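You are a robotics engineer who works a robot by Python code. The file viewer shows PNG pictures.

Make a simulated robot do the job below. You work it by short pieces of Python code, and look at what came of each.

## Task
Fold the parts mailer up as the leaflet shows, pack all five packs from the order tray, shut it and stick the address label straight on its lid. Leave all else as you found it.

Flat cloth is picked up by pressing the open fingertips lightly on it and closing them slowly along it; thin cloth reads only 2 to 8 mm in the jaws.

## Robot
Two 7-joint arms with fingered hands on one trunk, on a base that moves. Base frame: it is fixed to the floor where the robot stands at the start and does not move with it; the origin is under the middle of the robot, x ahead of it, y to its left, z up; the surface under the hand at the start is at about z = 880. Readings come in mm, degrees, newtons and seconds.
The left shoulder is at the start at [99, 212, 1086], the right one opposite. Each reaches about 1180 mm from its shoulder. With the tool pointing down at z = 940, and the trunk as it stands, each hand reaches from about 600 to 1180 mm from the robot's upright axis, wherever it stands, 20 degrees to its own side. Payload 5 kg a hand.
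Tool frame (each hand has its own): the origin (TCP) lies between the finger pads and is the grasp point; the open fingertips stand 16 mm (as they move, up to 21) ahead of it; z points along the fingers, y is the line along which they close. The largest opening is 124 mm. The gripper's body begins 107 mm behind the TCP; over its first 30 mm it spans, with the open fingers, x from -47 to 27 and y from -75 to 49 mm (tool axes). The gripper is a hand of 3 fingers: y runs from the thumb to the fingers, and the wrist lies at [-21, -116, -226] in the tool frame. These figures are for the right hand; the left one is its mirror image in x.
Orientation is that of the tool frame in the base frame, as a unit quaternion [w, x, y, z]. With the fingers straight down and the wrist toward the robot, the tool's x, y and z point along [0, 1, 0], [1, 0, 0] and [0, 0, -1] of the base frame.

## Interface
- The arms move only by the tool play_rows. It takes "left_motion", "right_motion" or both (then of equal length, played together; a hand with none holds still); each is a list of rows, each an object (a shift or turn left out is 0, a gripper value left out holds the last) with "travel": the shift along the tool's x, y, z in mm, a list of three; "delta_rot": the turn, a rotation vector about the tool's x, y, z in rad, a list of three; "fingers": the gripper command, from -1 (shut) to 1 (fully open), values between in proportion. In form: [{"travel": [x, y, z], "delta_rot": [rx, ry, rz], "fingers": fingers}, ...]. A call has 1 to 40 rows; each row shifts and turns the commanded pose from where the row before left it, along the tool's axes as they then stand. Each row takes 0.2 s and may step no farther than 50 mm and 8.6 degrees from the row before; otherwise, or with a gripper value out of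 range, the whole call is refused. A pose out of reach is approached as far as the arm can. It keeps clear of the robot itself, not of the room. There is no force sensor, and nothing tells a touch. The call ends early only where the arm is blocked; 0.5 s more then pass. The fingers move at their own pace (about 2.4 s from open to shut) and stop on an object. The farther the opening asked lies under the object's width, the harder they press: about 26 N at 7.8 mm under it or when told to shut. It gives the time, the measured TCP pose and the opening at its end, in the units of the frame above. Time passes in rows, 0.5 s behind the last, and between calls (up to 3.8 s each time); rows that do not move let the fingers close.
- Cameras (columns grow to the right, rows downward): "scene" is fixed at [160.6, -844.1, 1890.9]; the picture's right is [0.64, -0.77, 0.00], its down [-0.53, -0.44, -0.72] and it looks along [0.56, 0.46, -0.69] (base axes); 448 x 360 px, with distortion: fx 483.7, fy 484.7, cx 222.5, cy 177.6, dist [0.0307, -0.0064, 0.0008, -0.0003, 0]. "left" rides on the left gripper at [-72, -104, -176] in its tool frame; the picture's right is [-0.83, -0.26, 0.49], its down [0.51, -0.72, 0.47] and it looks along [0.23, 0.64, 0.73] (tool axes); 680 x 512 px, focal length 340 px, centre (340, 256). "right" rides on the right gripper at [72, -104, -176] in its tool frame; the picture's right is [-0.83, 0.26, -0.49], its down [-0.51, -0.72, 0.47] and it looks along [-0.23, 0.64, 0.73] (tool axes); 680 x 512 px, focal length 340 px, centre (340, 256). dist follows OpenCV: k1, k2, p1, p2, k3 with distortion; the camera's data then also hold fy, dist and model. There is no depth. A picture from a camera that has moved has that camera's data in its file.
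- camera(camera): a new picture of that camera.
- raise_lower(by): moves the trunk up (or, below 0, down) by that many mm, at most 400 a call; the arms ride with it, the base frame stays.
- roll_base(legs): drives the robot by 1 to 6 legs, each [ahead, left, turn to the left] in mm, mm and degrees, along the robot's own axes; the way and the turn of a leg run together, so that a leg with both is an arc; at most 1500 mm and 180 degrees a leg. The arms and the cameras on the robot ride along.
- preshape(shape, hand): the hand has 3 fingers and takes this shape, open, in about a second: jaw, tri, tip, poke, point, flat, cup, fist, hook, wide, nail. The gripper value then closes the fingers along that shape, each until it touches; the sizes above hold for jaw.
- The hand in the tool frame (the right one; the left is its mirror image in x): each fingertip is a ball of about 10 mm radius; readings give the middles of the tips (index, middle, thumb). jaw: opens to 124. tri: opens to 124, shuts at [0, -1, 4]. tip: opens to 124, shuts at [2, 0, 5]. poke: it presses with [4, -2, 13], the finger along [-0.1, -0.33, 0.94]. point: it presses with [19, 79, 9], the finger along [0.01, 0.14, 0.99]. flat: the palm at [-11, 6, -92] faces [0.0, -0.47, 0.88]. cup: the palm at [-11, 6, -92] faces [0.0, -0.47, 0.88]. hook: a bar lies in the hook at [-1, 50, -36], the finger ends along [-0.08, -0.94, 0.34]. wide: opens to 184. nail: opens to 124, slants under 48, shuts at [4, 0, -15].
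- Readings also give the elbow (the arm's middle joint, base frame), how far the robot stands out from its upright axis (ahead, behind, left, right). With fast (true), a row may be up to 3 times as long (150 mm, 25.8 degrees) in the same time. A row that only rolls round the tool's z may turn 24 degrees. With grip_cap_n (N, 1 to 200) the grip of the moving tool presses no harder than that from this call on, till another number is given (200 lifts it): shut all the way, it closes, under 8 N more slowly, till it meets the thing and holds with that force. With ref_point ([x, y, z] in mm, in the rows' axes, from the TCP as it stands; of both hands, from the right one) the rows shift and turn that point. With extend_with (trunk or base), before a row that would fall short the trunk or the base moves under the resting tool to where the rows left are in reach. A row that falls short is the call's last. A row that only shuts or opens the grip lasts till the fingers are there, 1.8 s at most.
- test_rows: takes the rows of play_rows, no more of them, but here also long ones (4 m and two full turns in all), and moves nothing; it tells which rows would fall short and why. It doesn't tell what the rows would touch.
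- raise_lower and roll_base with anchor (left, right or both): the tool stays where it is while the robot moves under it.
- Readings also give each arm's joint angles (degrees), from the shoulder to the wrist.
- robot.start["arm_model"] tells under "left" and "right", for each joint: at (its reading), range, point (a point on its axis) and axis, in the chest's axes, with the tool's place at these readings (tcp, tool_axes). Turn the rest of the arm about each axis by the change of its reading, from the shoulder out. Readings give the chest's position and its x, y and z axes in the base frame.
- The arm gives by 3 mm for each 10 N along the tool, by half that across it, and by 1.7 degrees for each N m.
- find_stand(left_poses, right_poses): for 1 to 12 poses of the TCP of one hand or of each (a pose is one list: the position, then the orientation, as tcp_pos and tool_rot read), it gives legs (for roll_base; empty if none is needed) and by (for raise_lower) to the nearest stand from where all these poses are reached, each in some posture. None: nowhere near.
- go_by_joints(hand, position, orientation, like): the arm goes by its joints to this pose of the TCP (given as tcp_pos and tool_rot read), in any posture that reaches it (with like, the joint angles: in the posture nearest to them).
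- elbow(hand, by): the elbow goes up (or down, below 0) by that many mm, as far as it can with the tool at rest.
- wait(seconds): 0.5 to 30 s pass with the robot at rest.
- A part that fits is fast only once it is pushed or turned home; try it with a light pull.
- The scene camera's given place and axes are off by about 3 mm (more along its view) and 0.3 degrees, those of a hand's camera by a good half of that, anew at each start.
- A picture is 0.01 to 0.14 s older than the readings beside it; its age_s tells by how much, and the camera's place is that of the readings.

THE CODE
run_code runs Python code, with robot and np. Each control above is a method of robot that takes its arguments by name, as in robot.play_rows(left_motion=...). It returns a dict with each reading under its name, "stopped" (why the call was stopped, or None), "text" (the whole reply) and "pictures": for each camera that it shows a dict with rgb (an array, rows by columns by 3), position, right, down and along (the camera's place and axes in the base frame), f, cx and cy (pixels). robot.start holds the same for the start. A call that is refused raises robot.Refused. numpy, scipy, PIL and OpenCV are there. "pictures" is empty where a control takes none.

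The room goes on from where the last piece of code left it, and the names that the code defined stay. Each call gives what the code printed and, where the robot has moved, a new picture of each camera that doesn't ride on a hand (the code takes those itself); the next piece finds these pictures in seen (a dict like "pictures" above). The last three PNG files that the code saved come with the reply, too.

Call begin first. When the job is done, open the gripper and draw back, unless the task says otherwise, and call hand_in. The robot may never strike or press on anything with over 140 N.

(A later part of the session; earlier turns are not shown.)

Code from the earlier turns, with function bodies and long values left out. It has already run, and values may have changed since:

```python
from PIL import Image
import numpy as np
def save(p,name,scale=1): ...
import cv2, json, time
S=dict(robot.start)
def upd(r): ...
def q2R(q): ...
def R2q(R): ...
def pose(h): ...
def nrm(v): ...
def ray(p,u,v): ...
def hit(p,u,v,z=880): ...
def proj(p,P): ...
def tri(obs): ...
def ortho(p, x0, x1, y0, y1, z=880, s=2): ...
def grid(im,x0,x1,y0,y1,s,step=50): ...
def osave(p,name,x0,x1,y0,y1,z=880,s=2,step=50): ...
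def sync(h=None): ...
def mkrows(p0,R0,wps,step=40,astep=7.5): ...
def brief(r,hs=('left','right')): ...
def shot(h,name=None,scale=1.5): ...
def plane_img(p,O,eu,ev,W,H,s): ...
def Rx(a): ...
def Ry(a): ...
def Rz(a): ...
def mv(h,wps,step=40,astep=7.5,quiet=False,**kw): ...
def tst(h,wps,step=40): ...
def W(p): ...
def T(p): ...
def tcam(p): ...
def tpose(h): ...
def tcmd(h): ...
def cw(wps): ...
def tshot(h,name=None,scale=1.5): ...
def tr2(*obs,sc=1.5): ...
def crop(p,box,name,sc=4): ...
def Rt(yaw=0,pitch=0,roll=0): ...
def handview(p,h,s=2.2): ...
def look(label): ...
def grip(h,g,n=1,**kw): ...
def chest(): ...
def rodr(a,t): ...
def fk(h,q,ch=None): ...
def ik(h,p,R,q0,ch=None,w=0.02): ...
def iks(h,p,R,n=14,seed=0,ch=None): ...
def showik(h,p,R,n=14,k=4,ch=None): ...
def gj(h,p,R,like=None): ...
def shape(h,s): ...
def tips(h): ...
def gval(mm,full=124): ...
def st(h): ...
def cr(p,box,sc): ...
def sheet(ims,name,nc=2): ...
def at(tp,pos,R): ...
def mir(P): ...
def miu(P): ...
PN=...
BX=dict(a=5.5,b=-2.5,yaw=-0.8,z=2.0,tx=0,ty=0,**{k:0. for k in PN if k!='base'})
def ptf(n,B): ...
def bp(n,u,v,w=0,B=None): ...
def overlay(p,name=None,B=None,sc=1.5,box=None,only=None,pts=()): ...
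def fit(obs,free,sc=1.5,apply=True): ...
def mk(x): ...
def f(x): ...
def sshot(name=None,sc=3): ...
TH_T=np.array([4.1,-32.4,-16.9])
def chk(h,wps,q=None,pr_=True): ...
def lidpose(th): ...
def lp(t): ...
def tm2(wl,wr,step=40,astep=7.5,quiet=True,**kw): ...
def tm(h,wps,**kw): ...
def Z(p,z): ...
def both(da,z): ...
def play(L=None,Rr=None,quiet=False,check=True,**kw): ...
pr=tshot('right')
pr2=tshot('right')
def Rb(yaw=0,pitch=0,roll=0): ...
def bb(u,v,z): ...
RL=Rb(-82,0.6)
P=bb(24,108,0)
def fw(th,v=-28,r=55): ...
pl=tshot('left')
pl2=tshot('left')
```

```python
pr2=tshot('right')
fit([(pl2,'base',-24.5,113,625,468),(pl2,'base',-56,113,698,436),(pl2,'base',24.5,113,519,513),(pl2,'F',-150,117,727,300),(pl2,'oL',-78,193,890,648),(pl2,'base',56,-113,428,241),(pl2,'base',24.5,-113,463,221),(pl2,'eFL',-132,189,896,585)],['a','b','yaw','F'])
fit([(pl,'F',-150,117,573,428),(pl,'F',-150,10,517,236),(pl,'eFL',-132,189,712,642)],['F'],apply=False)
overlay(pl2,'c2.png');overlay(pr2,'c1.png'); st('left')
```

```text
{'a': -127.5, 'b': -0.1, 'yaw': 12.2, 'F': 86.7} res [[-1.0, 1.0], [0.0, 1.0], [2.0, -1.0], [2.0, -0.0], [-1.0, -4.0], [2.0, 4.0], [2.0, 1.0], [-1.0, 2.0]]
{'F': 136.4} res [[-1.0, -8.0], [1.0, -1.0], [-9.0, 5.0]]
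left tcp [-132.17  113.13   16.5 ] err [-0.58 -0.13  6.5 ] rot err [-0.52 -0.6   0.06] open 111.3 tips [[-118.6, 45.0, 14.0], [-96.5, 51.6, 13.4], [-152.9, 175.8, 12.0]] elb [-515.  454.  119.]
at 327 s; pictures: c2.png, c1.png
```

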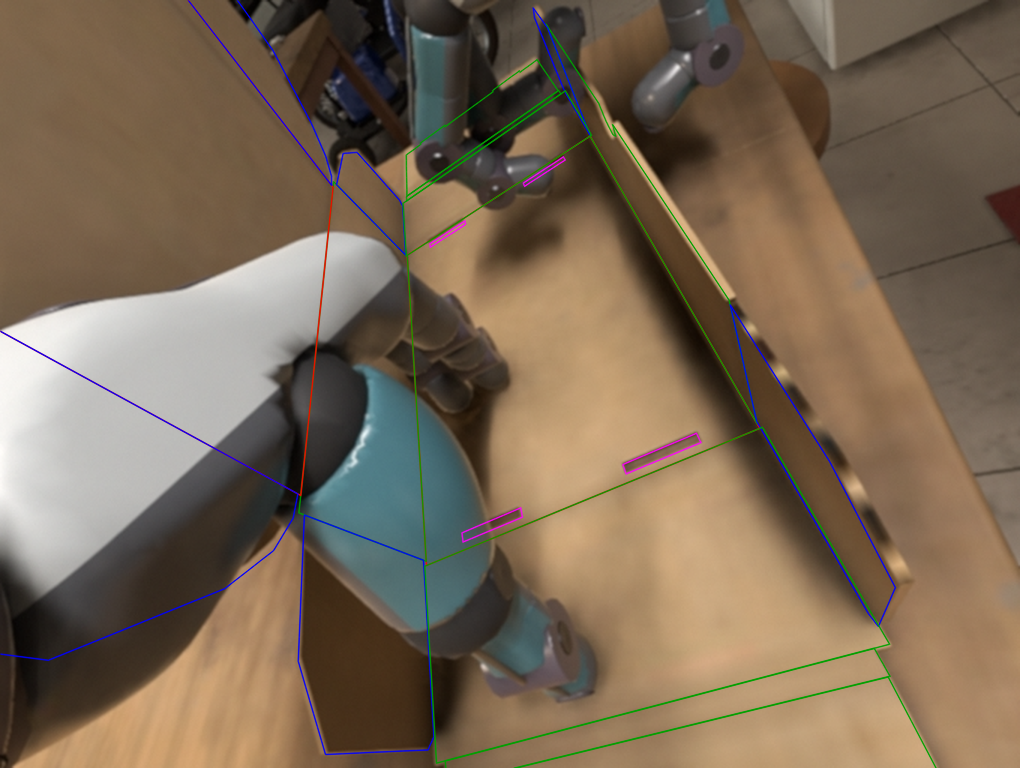

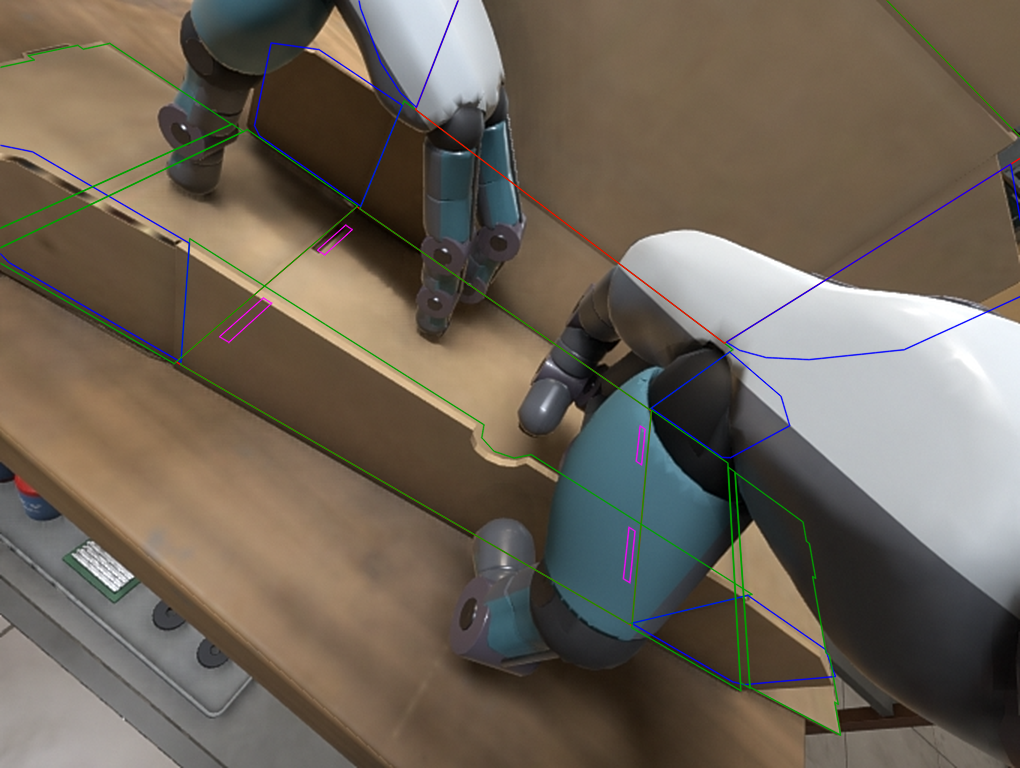

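```python
p,R=tcmd('right'); tm('right',[(p+[-10,0,55],R),(p+[-60,0,70],R)])
shape('right','point'); print(S['right_fingertips']); PT_R=np.array(S['right_fingertips'][0])
P=tcmd('left')[0]
tm('left',[(Z(P,30),None)]); grip('left',0.85,2)
RL=Rb(-82,0.6); P=bb(26,92,0)
tm('left',[(Z(P,30),RL),(Z(P,9),RL,None,3)]); st('left')
def fw(th,v=70,r=55):
    B=dict(BX); B['F']=th
    P=bp('F',-77-r,v,-13,B); R=Rb(5,22)
    return at(PT_R,P,R),R
p,R=fw(75)
tm('right',[(p+[-20,-40,40],R),(p,R)]); st('right')
pl=tshot('left'); overlay(pl,'c1.png')
```

```text
[[18.3, 83.6, -3.1], [-13.9, -9.2, -63.0], [24.8, 39.7, -33.1]]
left tcp [-121.91   95.82   17.  ] err [-0.35  0.5   8.  ] rot err [-0.48 -0.7   0.08] open 113.3 tips [[-106.3, 30.0, 13.3], [-84.0, 38.3, 14.6], [-145.4, 159.8, 12.4]] elb [-509.  441.  120.]
right tcp [-310.31    5.15   18.1 ] err [ 0.97 -1.13  0.53] rot err [-0.1  -0.04  0.03] open 0.0 tips [[-246.8, 44.7, 47.4], [-337.7, -18.3, 78.8], [-296.1, 33.6, 61.7]] elb [-624. -459.   17.]
at 336 s; pictures: scene, c1.png
```

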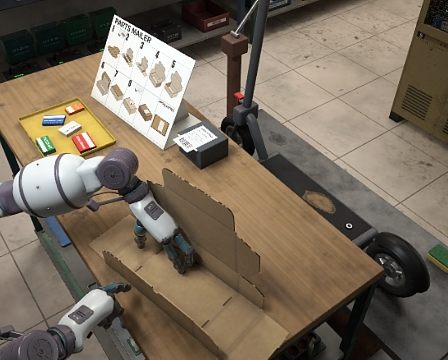

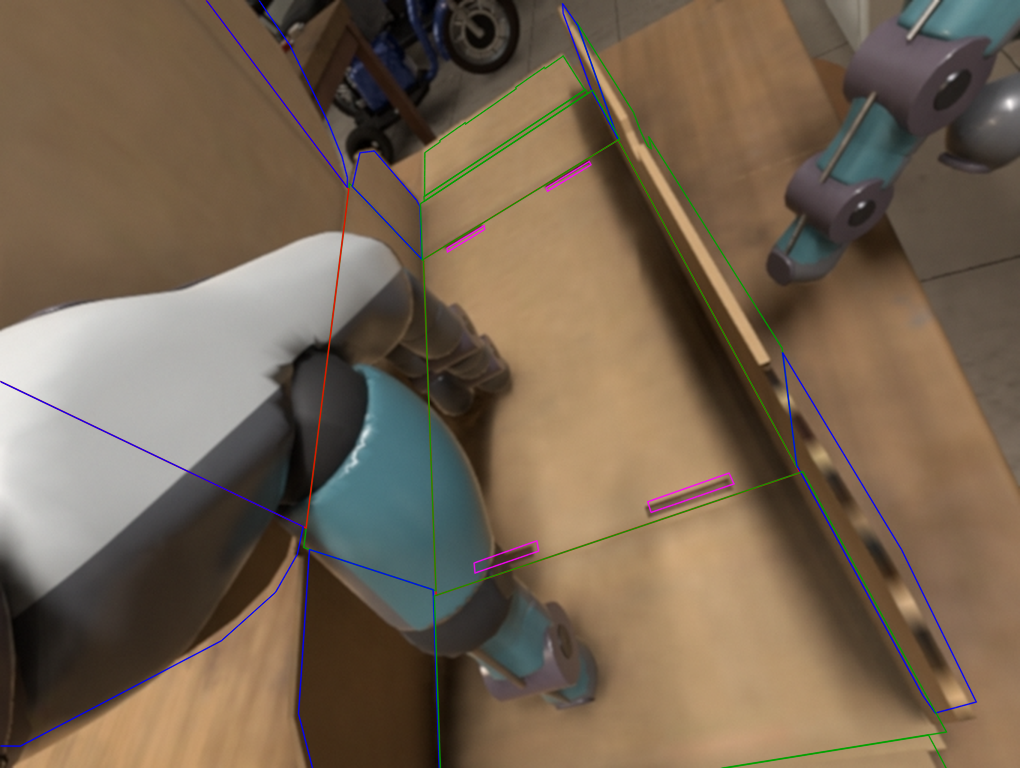

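```python
pr=tshot('right'); 
fit([(pl,'base',-24.5,113,648,511),(pl,'base',-56,113,731,483),(pl,'F',-150,117,760,365),(pl,'oL',-78,193,944,745),(pl,'base',56,-113,447,248),(pl,'base',24.5,-113,484,226),(pl,'base',-24.5,-113,546,188),(pl,'F',-150,10,635,149)],['a','b','yaw','F'])
overlay(pl,'c1.png'); overlay(pr,'c2.png'); overlay(sshot(),'c3.png',sc=3)
```

```text
{'a': -127.7, 'b': 1.5, 'yaw': 11.7, 'F': 90.9} res [[-0.0, 1.0], [-0.0, 1.0], [-1.0, 0.0], [0.0, -2.0], [1.0, 2.0], [1.0, 2.0], [2.0, 2.0], [1.0, -2.0]]
at 336 s; pictures: c1.png, c2.png, c3.png
```

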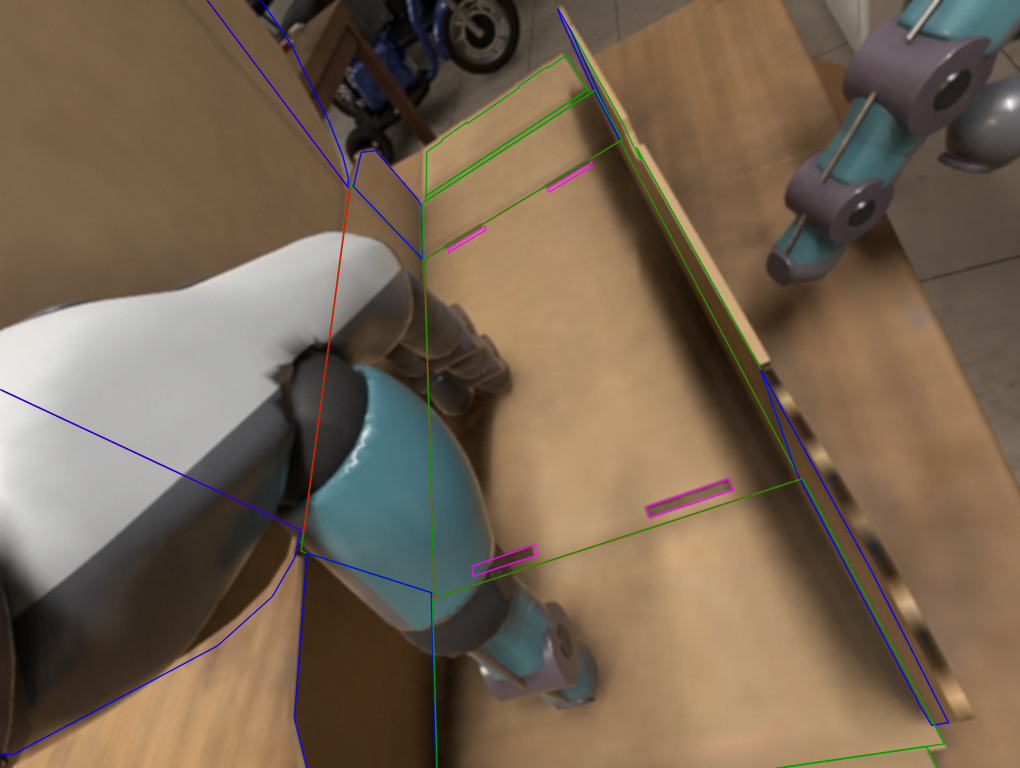

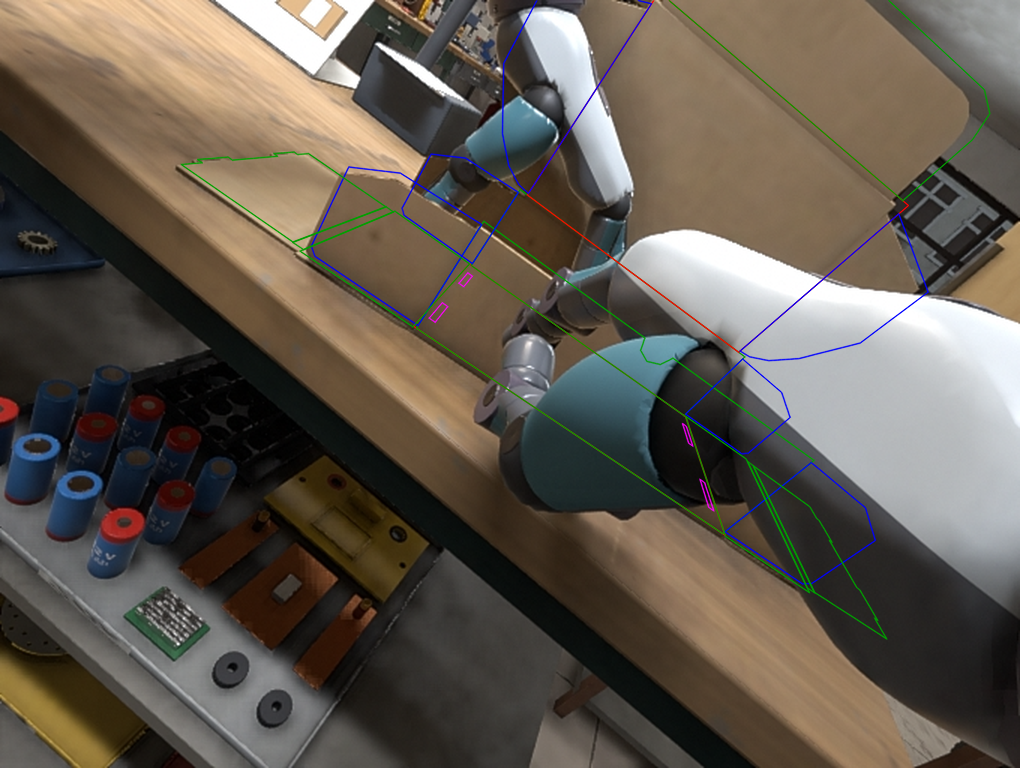

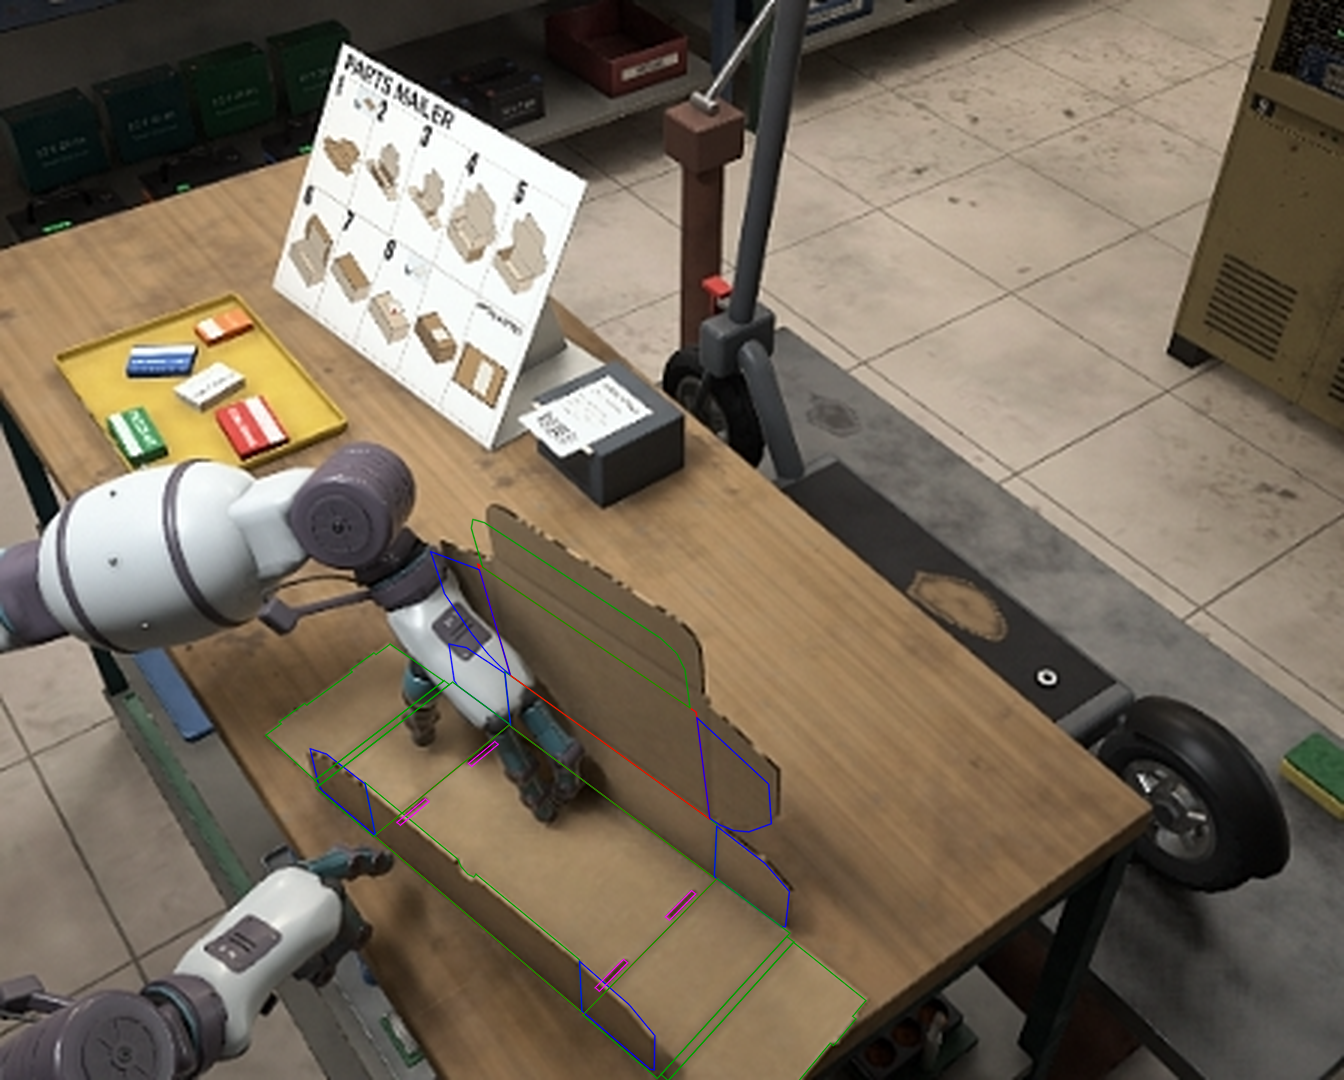

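```python
from matplotlib.path import Path as MPath
def seg(a,b,r1,r2,name,n=None):
    a=np.array(a,float);b=np.array(b,float); n=n or max(2,int(np.linalg.norm(b-a)/8)+1)
    return [(name,a+(b-a)*t,r1+(r2-r1)*t) for t in np.linspace(0,1,n)]
def two(a,b,l1,l2,sg):
    a=np.array(a,float);b=np.array(b,float);d=b-a;L=np.linalg.norm(d)
    if L>=l1+l2: return a+d*l1/(l1+l2)
    x=(L*L+l1*l1-l2*l2)/(2*L);hh=np.sqrt(max(0,l1*l1-x*x)); e=d/L; n=nrm([0,e[2],-e[1]])*sg
    return a+e*x+n*hh
def handmodel(shape,op=50):
    M=[]; MI=np.array([12,38,-97.]); MM=np.array([-14,38,-97.]); CM=np.array([12,-36,-125.])
    def finger(name,m,pip,dip,tip): M.extend(seg(m,pip,12,12,name+'1')+seg(pip,dip,12,11,name+'2')+seg(dip,tip,11,10,name+'3')[:-1]+[(name+'T',np.array(tip,float),10)])
    def thumb(mcp,ip,tip): M.extend(seg(CM,mcp,20,17,'t1')+seg(mcp,ip,13,14,'t2')+seg(ip,tip,12,10,'t3')[:-1]+[('tT',np.array(tip,float),10)])
    curl=lambda: finger('m',MM,(-14,38,-45),(-14,8,-42),(-14,-7,-61))
    if shape=='point':
        t=np.array([18.5,82,-2]); finger('i',MI,MI+(t-MI)*.5,MI+(t-MI)*.79,t); curl(); thumb((22,-12,-72),(25,15,-50),(25,40,-33))
    elif shape=='nail':
        finger('i',MI,(8,66,-52),(5,50,-22),(3,31.5,-14)); curl(); thumb((8,-58,-70),(3,-58,-33),(3,-33,-16.5))
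    elif shape in('jaw','tip'):
        y=op/2+10; ph=np.radians(np.interp(y,[10,41,71],[-35,-15,12]))
        for nm,m,x in(('i',MI,8 if shape=='jaw' else 3),('m',MM,-16)):
            if nm=='m' and shape=='tip': curl(); continue
            t=np.array([x,y,4.5]); d=t-22*np.array([0,np.sin(ph),np.cos(ph)]); finger(nm,m,two(m,d,52,30,1),d,t)
        ph=np.radians(np.interp(y,[10,42,72],[25,15,-7])); t=np.array([0,-y-1,2.5]); d=t-32*np.array([0,np.sin(ph),np.cos(ph)]); thumb(two(CM,d,62,38,-1),d,t)
    elif shape=='flat':
        for nm,m,t in(('i',MI,np.array([15,116,-27])),('m',MM,np.array([-15,129,-22]))): finger(nm,m,m+(t-m)*.5,m+(t-m)*.79,t)
        thumb((35,10,-95),(50,38,-76),(62,63,-57))
    for x in(8,-16): M.extend(seg((x,25,-108),(x*0.6-5,-50,-150),18,24,'palm'))
    M.extend(seg((-14,-60,-160),(-18,-85,-190),33,38,'root')); M.append(('wrist',np.array([-21,-116,-226.]),62)); M.extend(seg((20,-85,-190),(72,-108,-182),10,24,'cam'))
    return [m[0] for m in M],np.array([m[1] for m in M]),np.array([m[2] for m in M],float)
def spheres(h,p,R,shape,op=50):
    n,C,r=handmodel(shape,op)
    if h=='left': C=C*[-1,1,1]
    return n,np.array(p)+C@R.T,r
def pdist(C,n,B):
    R,t=ptf(n,B); L=(C-t)@R; L[:,2]+=1.4; P=np.array(PN[n][1],float)
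    ins=MPath(P).contains_points(L[:,:2]); d2=np.full(len(C),1e9)
    for i in range(len(P)):
        a=P[i];e=P[(i+1)%len(P)]-a; s=np.clip((L[:,:2]-a)@e/(e@e),0,1); d2=np.minimum(d2,np.linalg.norm(L[:,:2]-a-s[:,None]*e,axis=1))
    d2[ins]=0
    return np.hypot(d2,np.maximum(0,np.abs(L[:,2])-1.4))
def clear(h,p,R,shape,op=50,B=None,thr=5,other=None):
    B=B or BX; n,C,r=spheres(h,p,R,shape,op); out={}
    def add(k,d):
        for i in np.where(d<thr)[0]: out[(n[i],k)]=min(out.get((n[i],k),99),d[i])
    for k in PN: add(k,pdist(C,k,B)-r)
    q=np.stack([np.clip(C[:,0],-286,310),np.clip(C[:,1],-257,1400),np.clip(C[:,2],-30,-0.5)],1); add('table',np.linalg.norm(C-q,axis=1)-r)
    if other is not None:
        n2,C2,r2=spheres(*other); D=np.linalg.norm(C[:,None]-C2[None],axis=2)-r[:,None]-r2[None]; add('OTHER',D.min(1)-15)
    return ' '.join('%s-%s:%.0f'%(a,b,d) for (a,b),d in out.items())
def withB(**k): B=dict(BX); B.update(k); return B
BX.update(B=90,lid=8,F=91)
def earpose(e,th,h='right',z=40):
    front=e[1]=='F'; s=1 if e[2]=='L' else -1
    B=withB(**{e:th,'F':90,'B':90}); P=bp(e,(-1 if front else 1)*(77+z-2),s*(117+52),-13,B)
    yaw=np.interp(th,[0,135],[25,85]) if front else np.interp(th,[0,60,135],[92,85,70])
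    pitch=10 if front else np.interp(th,[0,135],[25,15])
    R=Rb(-s*yaw,pitch); tp=PT_R*[-s,1,1]
    return at(tp,P,R),R
for e in('eFR','eBR'):
    for th in(-15,0,30,60,90,115,138):
        p,R=earpose(e,th); B=withB(**{e:max(0,th)}); 
        if e=='eBR': B['eFR']=90
        print(e,th,np.round(p),clear('right',p,R,'point',B=B,other=('left',*tpose('left'),'jaw',115)))
print(clear('left',*tpose('left'),'jaw',115))
```

```text
Traceback (most recent call last):
  File "code62", line 2, in <module>
    from matplotlib.path import Path as MPath
ModuleNotFoundError: No module named 'matplotlib'
at 336 s; pictures: none, as the robot has not moved
```

```python
def inpoly(P,Q):
    ins=np.zeros(len(Q),bool)
    for i in range(len(P)):
        a=P[i];b=P[(i+1)%len(P)]
        if a[1]==b[1]: continue
        ins^=((a[1]>Q[:,1])!=(b[1]>Q[:,1]))&(Q[:,0]<(b[0]-a[0])*(Q[:,1]-a[1])/(b[1]-a[1])+a[0])
    return ins
def seg(a,b,r1,r2,name,n=None):
    a=np.array(a,float);b=np.array(b,float); n=n or max(2,int(np.linalg.norm(b-a)/8)+1)
    return [(name,a+(b-a)*t,r1+(r2-r1)*t) for t in np.linspace(0,1,n)]
def two(a,b,l1,l2,sg):
    a=np.array(a,float);b=np.array(b,float);d=b-a;L=np.linalg.norm(d)
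    if L>=l1+l2: return a+d*l1/(l1+l2)
    x=(L*L+l1*l1-l2*l2)/(2*L);hh=np.sqrt(max(0,l1*l1-x*x)); e=d/L; n=nrm([0,e[2],-e[1]])*sg
    return a+e*x+n*hh
def handmodel(shape,op=50):
    M=[]; MI=np.array([12,38,-97.]); MM=np.array([-14,38,-97.]); CM=np.array([12,-36,-125.])
    def finger(name,m,pip,dip,tip): M.extend(seg(m,pip,12,12,name+'1')+seg(pip,dip,12,11,name+'2')+seg(dip,tip,11,10,name+'3')[:-1]+[(name+'T',np.array(tip,float),10)])
    def thumb(mcp,ip,tip): M.extend(seg(CM,mcp,20,17,'t1')+seg(mcp,ip,13,14,'t2')+seg(ip,tip,12,10,'t3')[:-1]+[('tT',np.array(tip,float),10)])
    curl=lambda: finger('m',MM,(-14,38,-45),(-14,8,-42),(-14,-7,-61))
    if shape=='point':
        t=np.array([18.5,82,-2]); finger('i',MI,MI+(t-MI)*.5,MI+(t-MI)*.79,t); curl(); thumb((22,-12,-72),(25,15,-50),(25,40,-33))
    elif shape=='nail':
        finger('i',MI,(8,66,-52),(5,50,-22),(3,31.5,-14)); curl(); thumb((8,-58,-70),(3,-58,-33),(3,-33,-16.5))
    elif shape in('jaw','tip'):
        y=op/2+10; ph=np.radians(np.interp(y,[10,41,71],[-35,-15,12]))
        for nm,m,x in(('i',MI,8 if shape=='jaw' else 3),('m',MM,-16)):
            if nm=='m' and shape=='tip': curl(); continue
            t=np.array([x,y,4.5]); d=t-22*np.array([0,np.sin(ph),np.cos(ph)]); finger(nm,m,two(m,d,52,30,1),d,t)
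        ph=np.radians(np.interp(y,[10,42,72],[25,15,-7])); t=np.array([0,-y-1,2.5]); d=t-32*np.array([0,np.sin(ph),np.cos(ph)]); thumb(two(CM,d,62,38,-1),d,t)
    elif shape=='flat':
        for nm,m,t in(('i',MI,np.array([15,116,-27])),('m',MM,np.array([-15,129,-22]))): finger(nm,m,m+(t-m)*.5,m+(t-m)*.79,t)
        thumb((35,10,-95),(50,38,-76),(62,63,-57))
    for x in(8,-16): M.extend(seg((x,25,-108),(x*0.6-5,-50,-150),18,24,'palm'))
    M.extend(seg((-14,-60,-160),(-18,-85,-190),33,38,'root')); M.append(('wrist',np.array([-21,-116,-226.]),62)); M.extend(seg((20,-85,-190),(72,-108,-182),10,24,'cam'))
    return [m[0] for m in M],np.array([m[1] for m in M]),np.array([m[2] for m in M],float)
def spheres(h,p,R,shape,op=50):
    n,C,r=handmodel(shape,op)
    if h=='left': C=C*[-1,1,1]
    return n,np.array(p)+C@R.T,r
def pdist(C,n,B):
    R,t=ptf(n,B); L=(C-t)@R; L[:,2]+=1.4; P=np.array(PN[n][1],float)
    ins=inpoly(P,L[:,:2]); d2=np.full(len(C),1e9)
    for i in range(len(P)):
        a=P[i];e=P[(i+1)%len(P)]-a; s=np.clip((L[:,:2]-a)@e/(e@e),0,1); d2=np.minimum(d2,np.linalg.norm(L[:,:2]-a-s[:,None]*e,axis=1))
    d2[ins]=0
    return np.hypot(d2,np.maximum(0,np.abs(L[:,2])-1.4))
def clear(h,p,R,shape,op=50,B=None,thr=5,other=None):
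    B=B or BX; n,C,r=spheres(h,p,R,shape,op); out={}
    def add(k,d):
        for i in np.where(d<thr)[0]: out[(n[i],k)]=min(out.get((n[i],k),99),d[i])
    for k in PN: add(k,pdist(C,k,B)-r)
    q=np.stack([np.clip(C[:,0],-286,310),np.clip(C[:,1],-257,1400),np.clip(C[:,2],-30,-0.5)],1); add('table',np.linalg.norm(C-q,axis=1)-r)
    if other is not None:
        n2,C2,r2=spheres(*other); D=np.linalg.norm(C[:,None]-C2[None],axis=2)-r[:,None]-r2[None]; add('OTHER',D.min(1)-15)
    return ' '.join('%s-%s:%.0f'%(a,b,d) for (a,b),d in out.items())
def withB(**k): B=dict(BX); B.update(k); return B
BX.update(B=90,lid=8,F=91)
def earpose(e,th,z=40):
    front=e[1]=='F'; s=1 if e[2]=='L' else -1
    B=withB(**{e:th,'F':90,'B':90}); P=bp(e,(-1 if front else 1)*(77+z-2),s*(117+52),-13,B)
    yaw=np.interp(th,[0,135],[25,85]) if front else np.interp(th,[0,60,135],[92,85,70])
    pitch=10 if front else np.interp(th,[0,135],[25,15])
    R=Rb(-s*yaw,pitch); tp=PT_R*[-s,1,1]
    return at(tp,P,R),R
for e in('eFR','eBR'):
    for th in(-15,0,30,60,90,115,138):
        p,R=earpose(e,th); B=withB(**{e:max(0,th)}); 
        if e=='eBR': B['eFR']=90
        print(e,th,np.round(p),clear('right',p,R,'point',B=B,other=('left',*tpose('left'),'jaw',115)))
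print(clear('left',*tpose('left'),'jaw',115))
def drawhand(im,cam,h,shape,op,sc=1.5,pR=None):
    n,C,r=spheres(h,*(pR or tpose(h)),shape,op); uv=(proj(cam,C)+.5)*sc-.5; d=(C-cam['position'])@cam['along']
    for k in range(len(C)):
        if d[k]>30: cv2.circle(im,tuple(uv[k].astype(int)),int(r[k]/d[k]*cam['f']*sc),(255,255,0),1)
    return im
Image.fromarray(drawhand(overlay(pr,only=['base']),pr,'left','jaw',115)).save('c1.png')
ps=sshot(); Image.fromarray(drawhand(drawhand(overlay(ps,sc=3,only=['base']),ps,'left','jaw',115,3),ps,'right','point',0,3)).save('c2.png')
```

```text
eFR -15 [-250. -244.   22.] 
eFR 0 [-236. -246.   22.] iT-eFR:2
eFR 30 [-193. -251.   22.] iT-eFR:2
eFR 60 [-154. -239.   22.] iT-eFR:2
eFR 90 [-127. -215.   22.] iT-eFR:1
eFR 115 [-115. -190.   22.] iT-eFR:1
eFR 138 [-114. -169.   22.] i3-eFR:4 iT-eFR:0
eBR -15 [  42. -206.    2.] 
eBR 0 [  30. -214.    2.] i2-eBR:1 i3-eBR:1 iT-eBR:0
eBR 30 [  -1. -222.    5.] i3-eBR:5 iT-eBR:1
eBR 60 [ -31. -216.    8.] iT-eBR:1
eBR 90 [ -57. -199.   11.] iT-eBR:1
eBR 115 [ -70. -179.   13.] iT-eBR:1
eBR 138 [ -72. -159.   15.] iT-eBR:1
iT-base:3 mT-base:3 root-wL:-4 tT-oL:1 tT-table:4
at 336 s; pictures: c1.png, c2.png
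```

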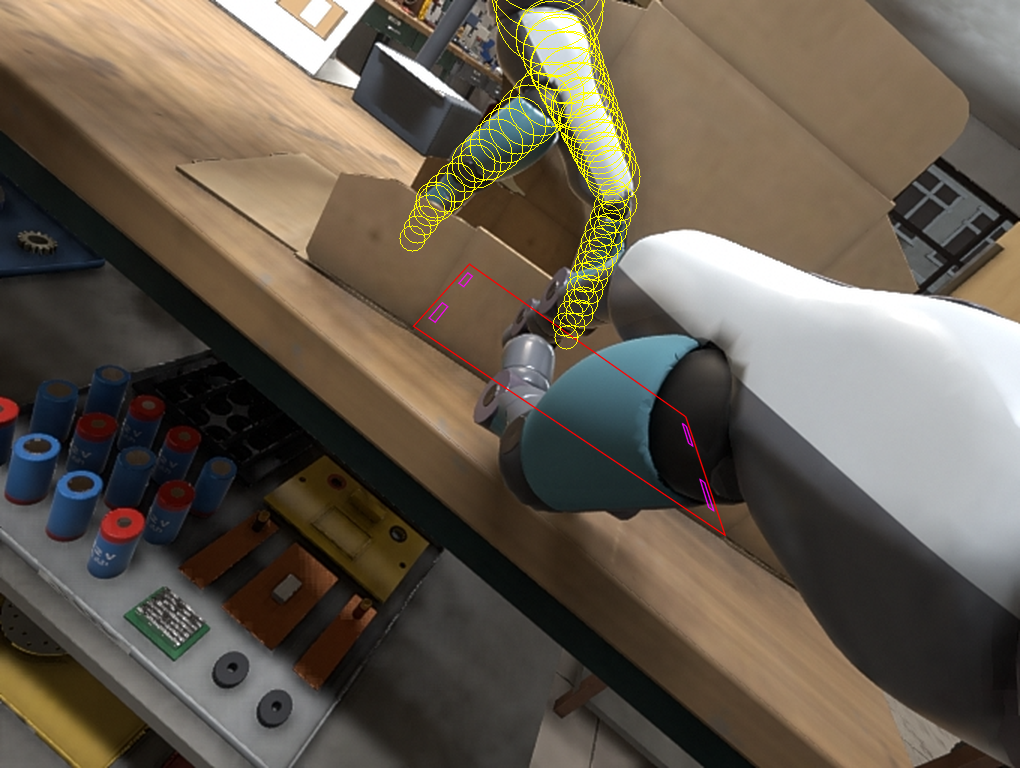

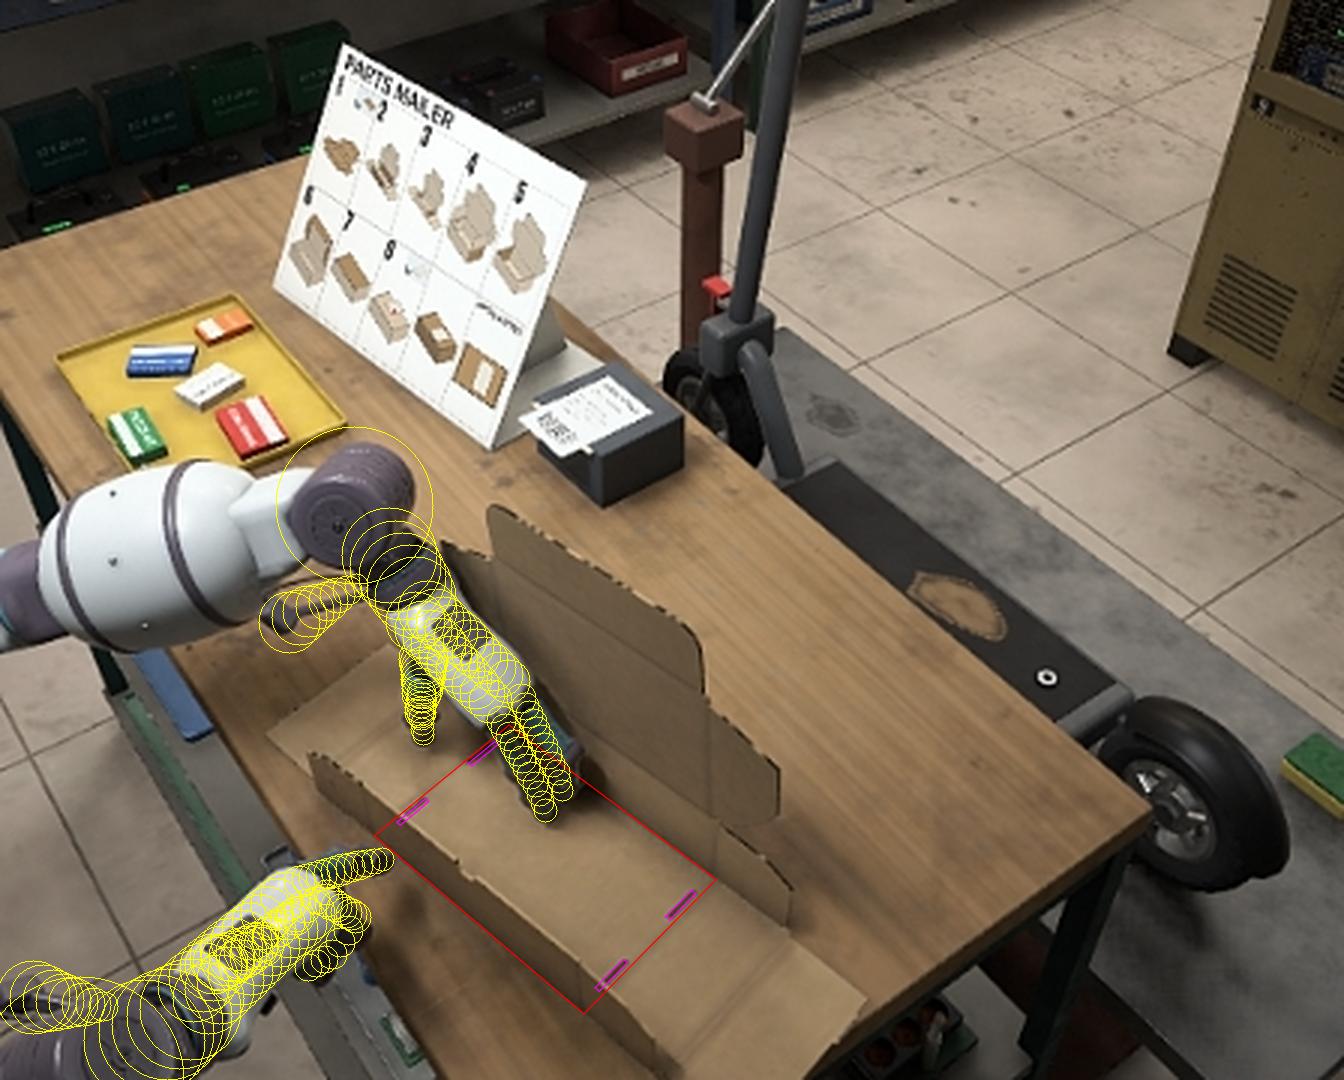

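```python
P=tcmd('left')[0]
tm('left',[(Z(P,30),None)]); grip('left',0.9,2)
RL=Rb(-82,0.6); P=bb(5,60,0)
tm('left',[(Z(P,30),RL),(Z(P,11),RL,None,3)]); st('left')
p,R=earpose('eFR',-20); pc,Rc=tcmd('right')
tm('right',[(pc+[0,-60,20],Rc),(p+[-30,40,20],R),(p,R)]); st('right')
tm('right',[earpose('eFR',t) for t in range(-10,61,10)])
BX['eFR']=60; overlay(tshot('left'),'c1.png')
tm('right',[earpose('eFR',t) for t in list(range(70,131,10))+[138,138]]); st('right')
BX['eFR']=138; pl=tshot('left'); overlay(pl,'c2.png')
tm('right',[earpose('eFR',t) for t in range(128,67,-10)])
BX['eFR']=90; pl2=tshot('left'); overlay(pl2,'c3.png')
```

```text
left tcp [-135.96   63.94   16.2 ] err [-0.88  2.71  5.2 ] rot err [-0.55 -0.48  0.2 ] open 114.7 tips [[-121.6, 1.3, 12.0], [-98.2, 5.3, 13.6], [-160.5, 129.6, 11.9]] elb [-506.  430.  112.]
right tcp [-253.49 -243.45   24.1 ] err [ 0.73 -1.48  1.67] rot err [-0.03 -0.13 -0.04] open 0.0 tips [[-203.2, -182.3, 37.8], [-260.9, -266.8, 90.4], [-242.7, -206.7, 62.2]] elb [-702. -636.  194.]
right tcp [-114.5  -168.97   22.2 ] err [-0.4   0.5  -0.23] rot err [ 0.16 -0.21 -0.03] open 118.9 tips [[-141.2, -94.9, 35.6], [-99.4, -188.7, 89.6], [-141.0, -141.3, 60.3]] elb [-492. -458.  174.]
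at 350 s; pictures: scene, c1.png, c2.png, c3.png
```

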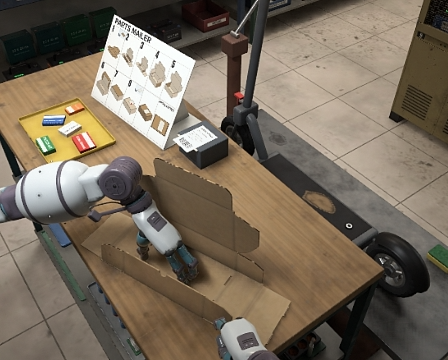

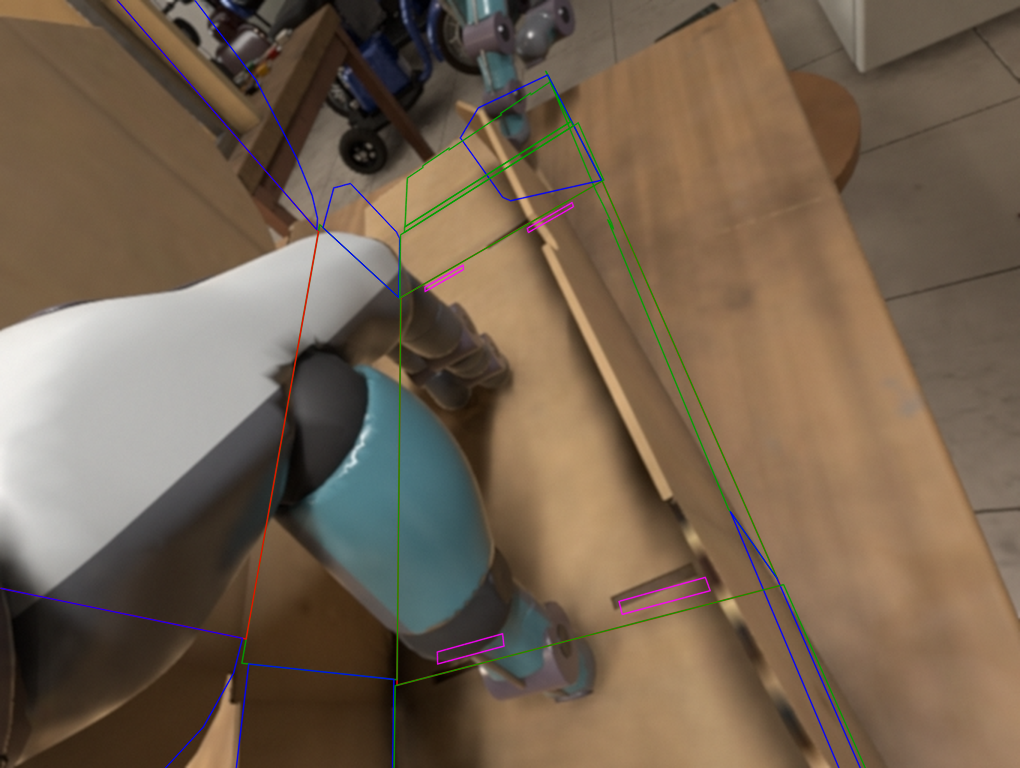

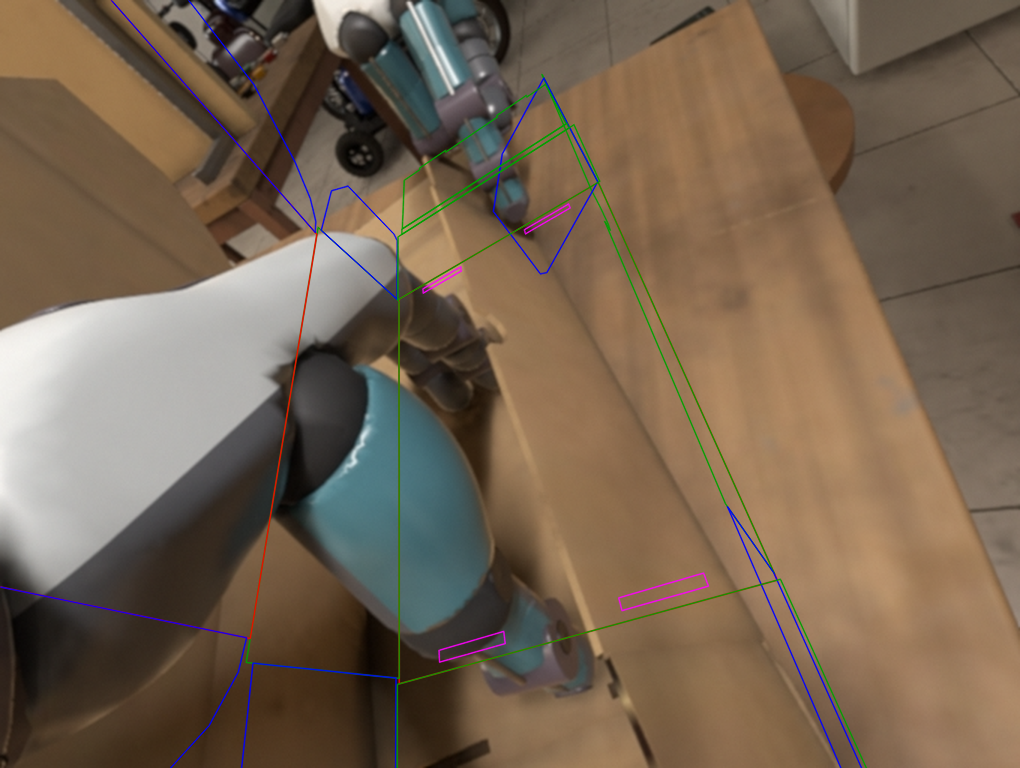

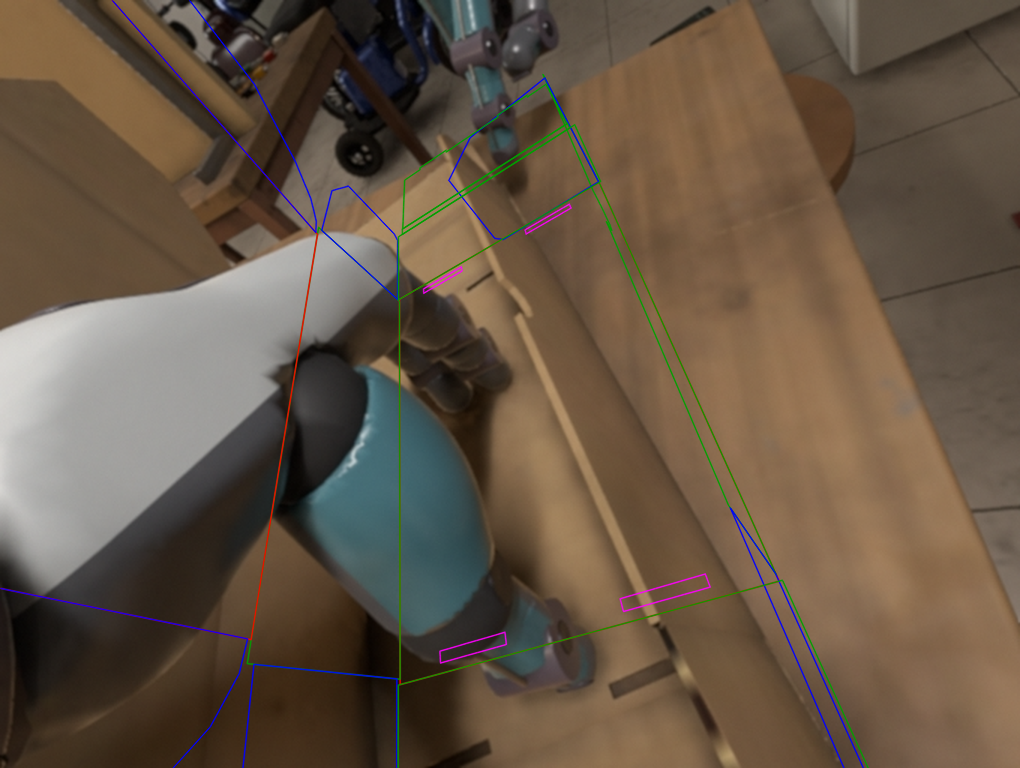

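```python
p,R=tcmd('right')
tm('right',[(p+[-40,-30,30],R),([-190,-300,150],Rt(55,15))])
pr=tshot('right','r.png'); ps=sshot('s.png'); pl=tshot('left','l.png'); st('left')
```

```text
left tcp [-135.86   62.21   17.3 ] err [-0.78  0.99  6.3 ] rot err [-0.55 -0.49 -0.03] open 107.3 tips [[-121.0, -4.9, 13.4], [-96.8, 2.7, 13.8], [-160.2, 122.0, 14.7]] elb [-503.  430.  114.]
at 355 s; pictures: scene, r.png, s.png, l.png
```

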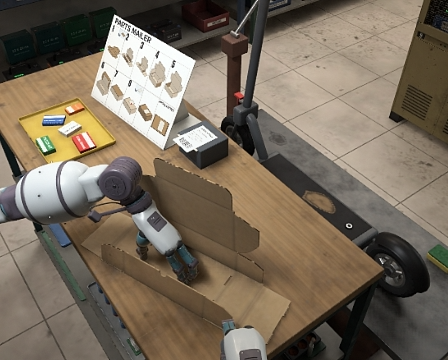

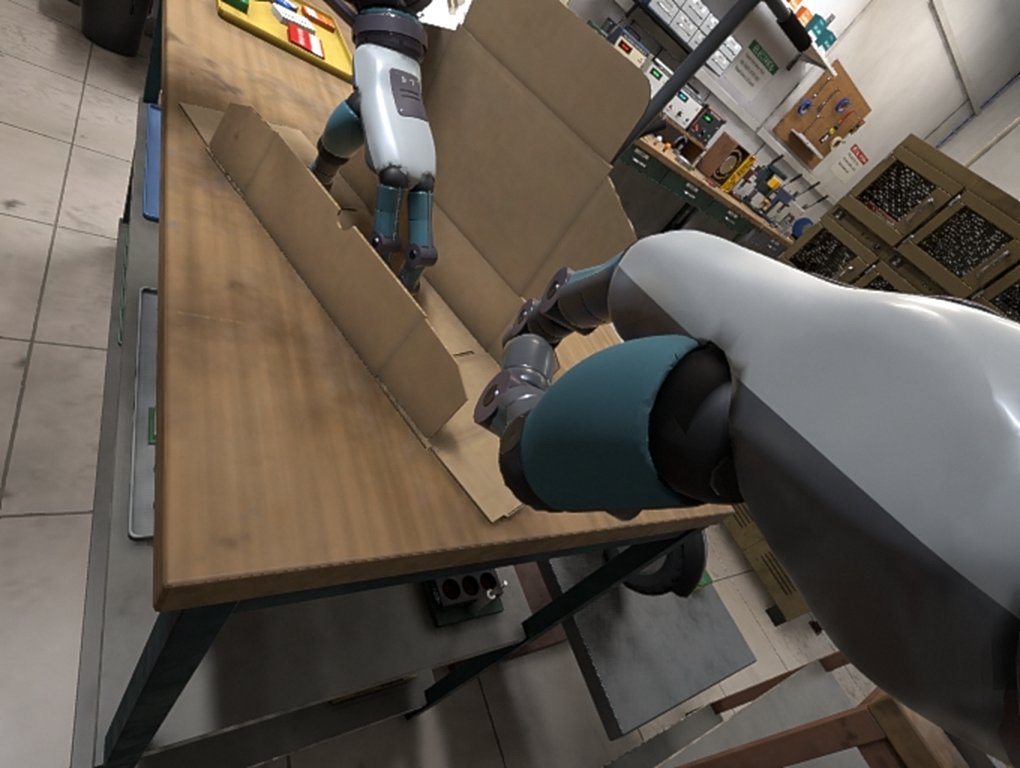

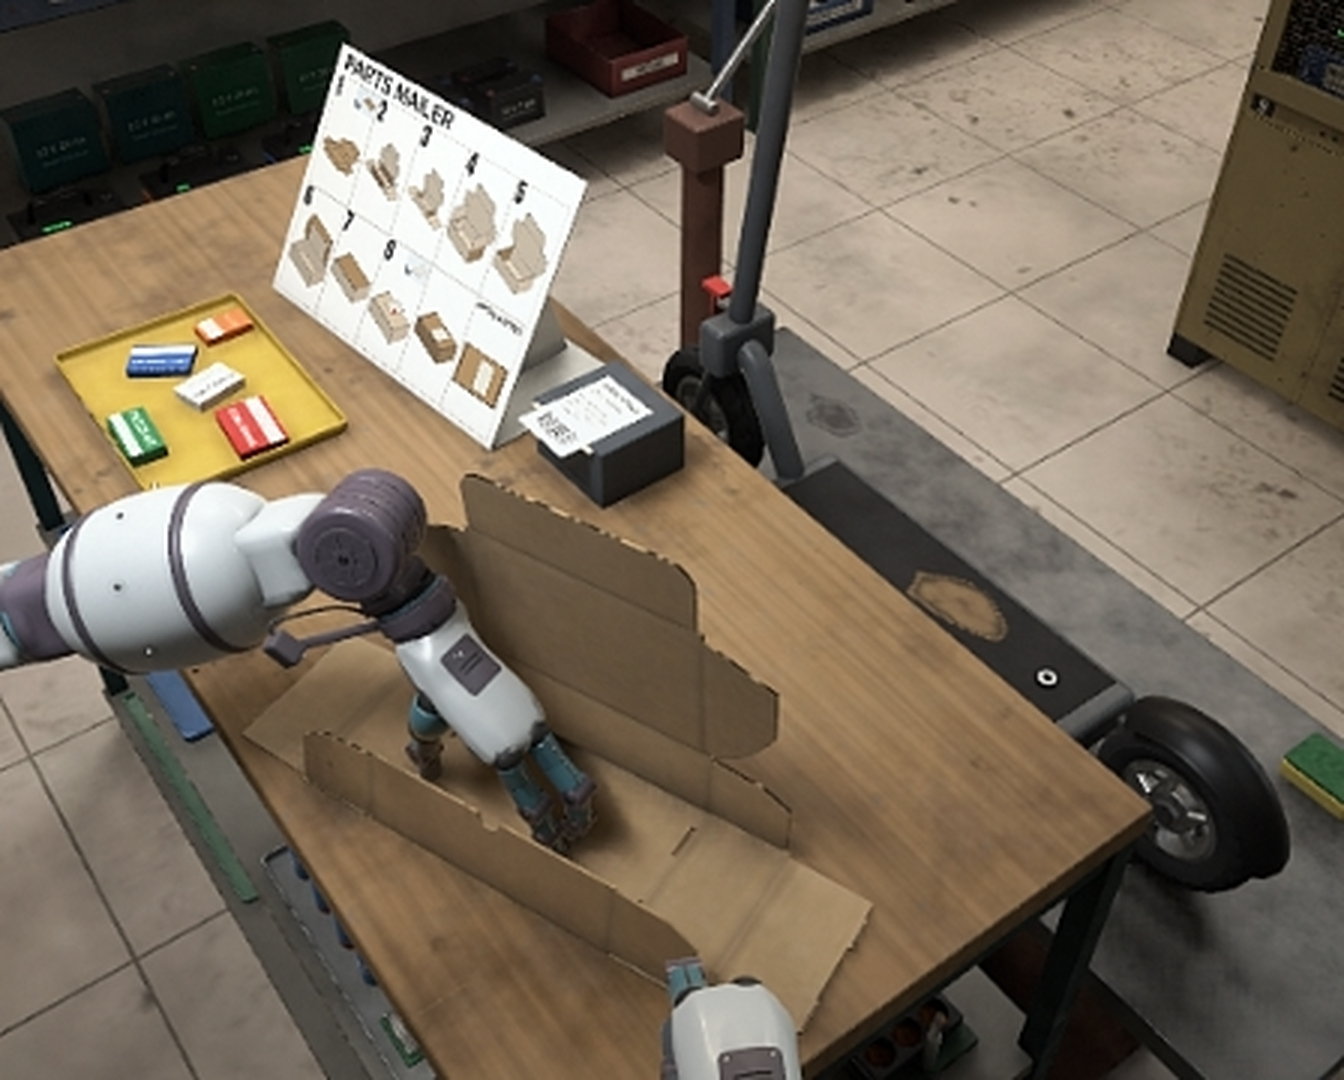

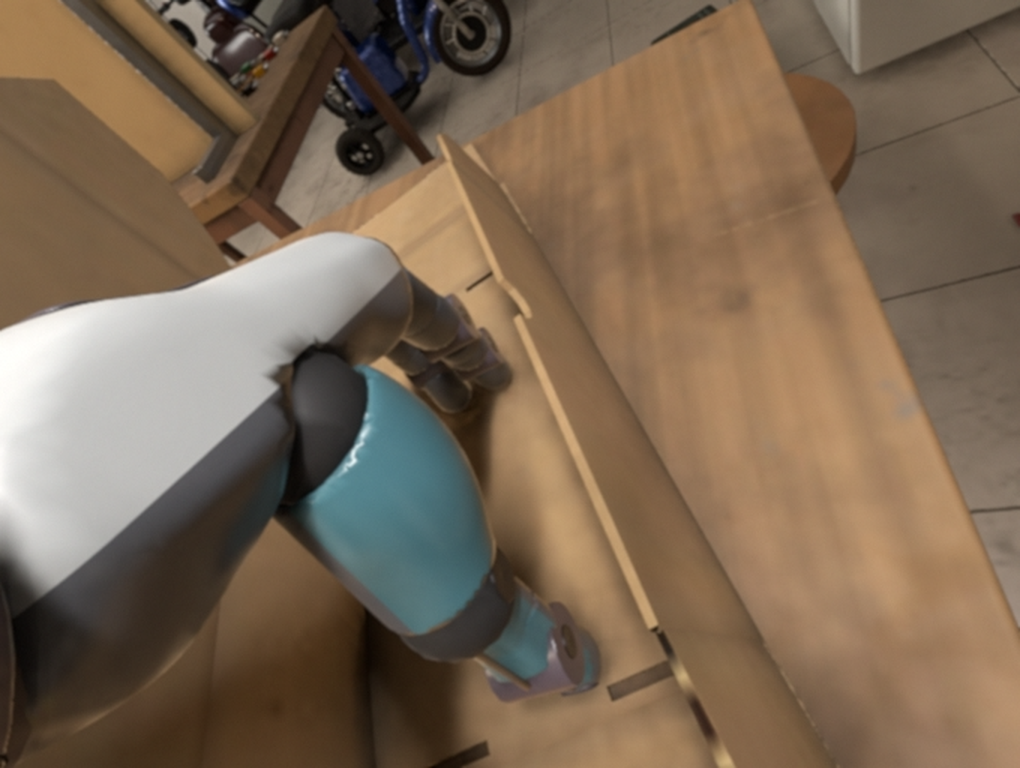

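```python
fit([(pl,'base',-24.5,113,610,693),(pl,'base',-56,113,668,668),(pl,'base',24.5,113,488,749),(pl,'F',-150,117,649,626),(pl,'F',-150,10,515,320),(pl,'base',-24.5,-113,468,289),(pr,'iR',-71,-270.5,493,521),(pr,'iL',-71,270.5,180,103),(pr,'oR',-78,-193,430,446)],['a','b','yaw','F'])
p,R=tcmd('left')
tm('left',[(p+[0,0,25],R),(p+[-12,0,60],R),(p+[-25,10,95],R),(p+[-90,60,130],R)],step=15)
upd(robot.wait(seconds=1))
pl=tshot('left'); pr=tshot('right'); overlay(pl,'c1.png'); overlay(pr,'c2.png'); overlay(sshot(),'c3.png',sc=3)
```

```text
{'a': -102.0, 'b': 36.0, 'yaw': 20.6, 'F': 98.9} res [[-10.0, 3.0], [17.0, -9.0], [-6.0, -2.0], [-0.0, 3.0], [0.0, -4.0], [-3.0, 8.0], [-1.0, -2.0], [7.0, 1.0], [-1.0, -1.0]]
at 362 s; pictures: scene, c1.png, c2.png, c3.png
```

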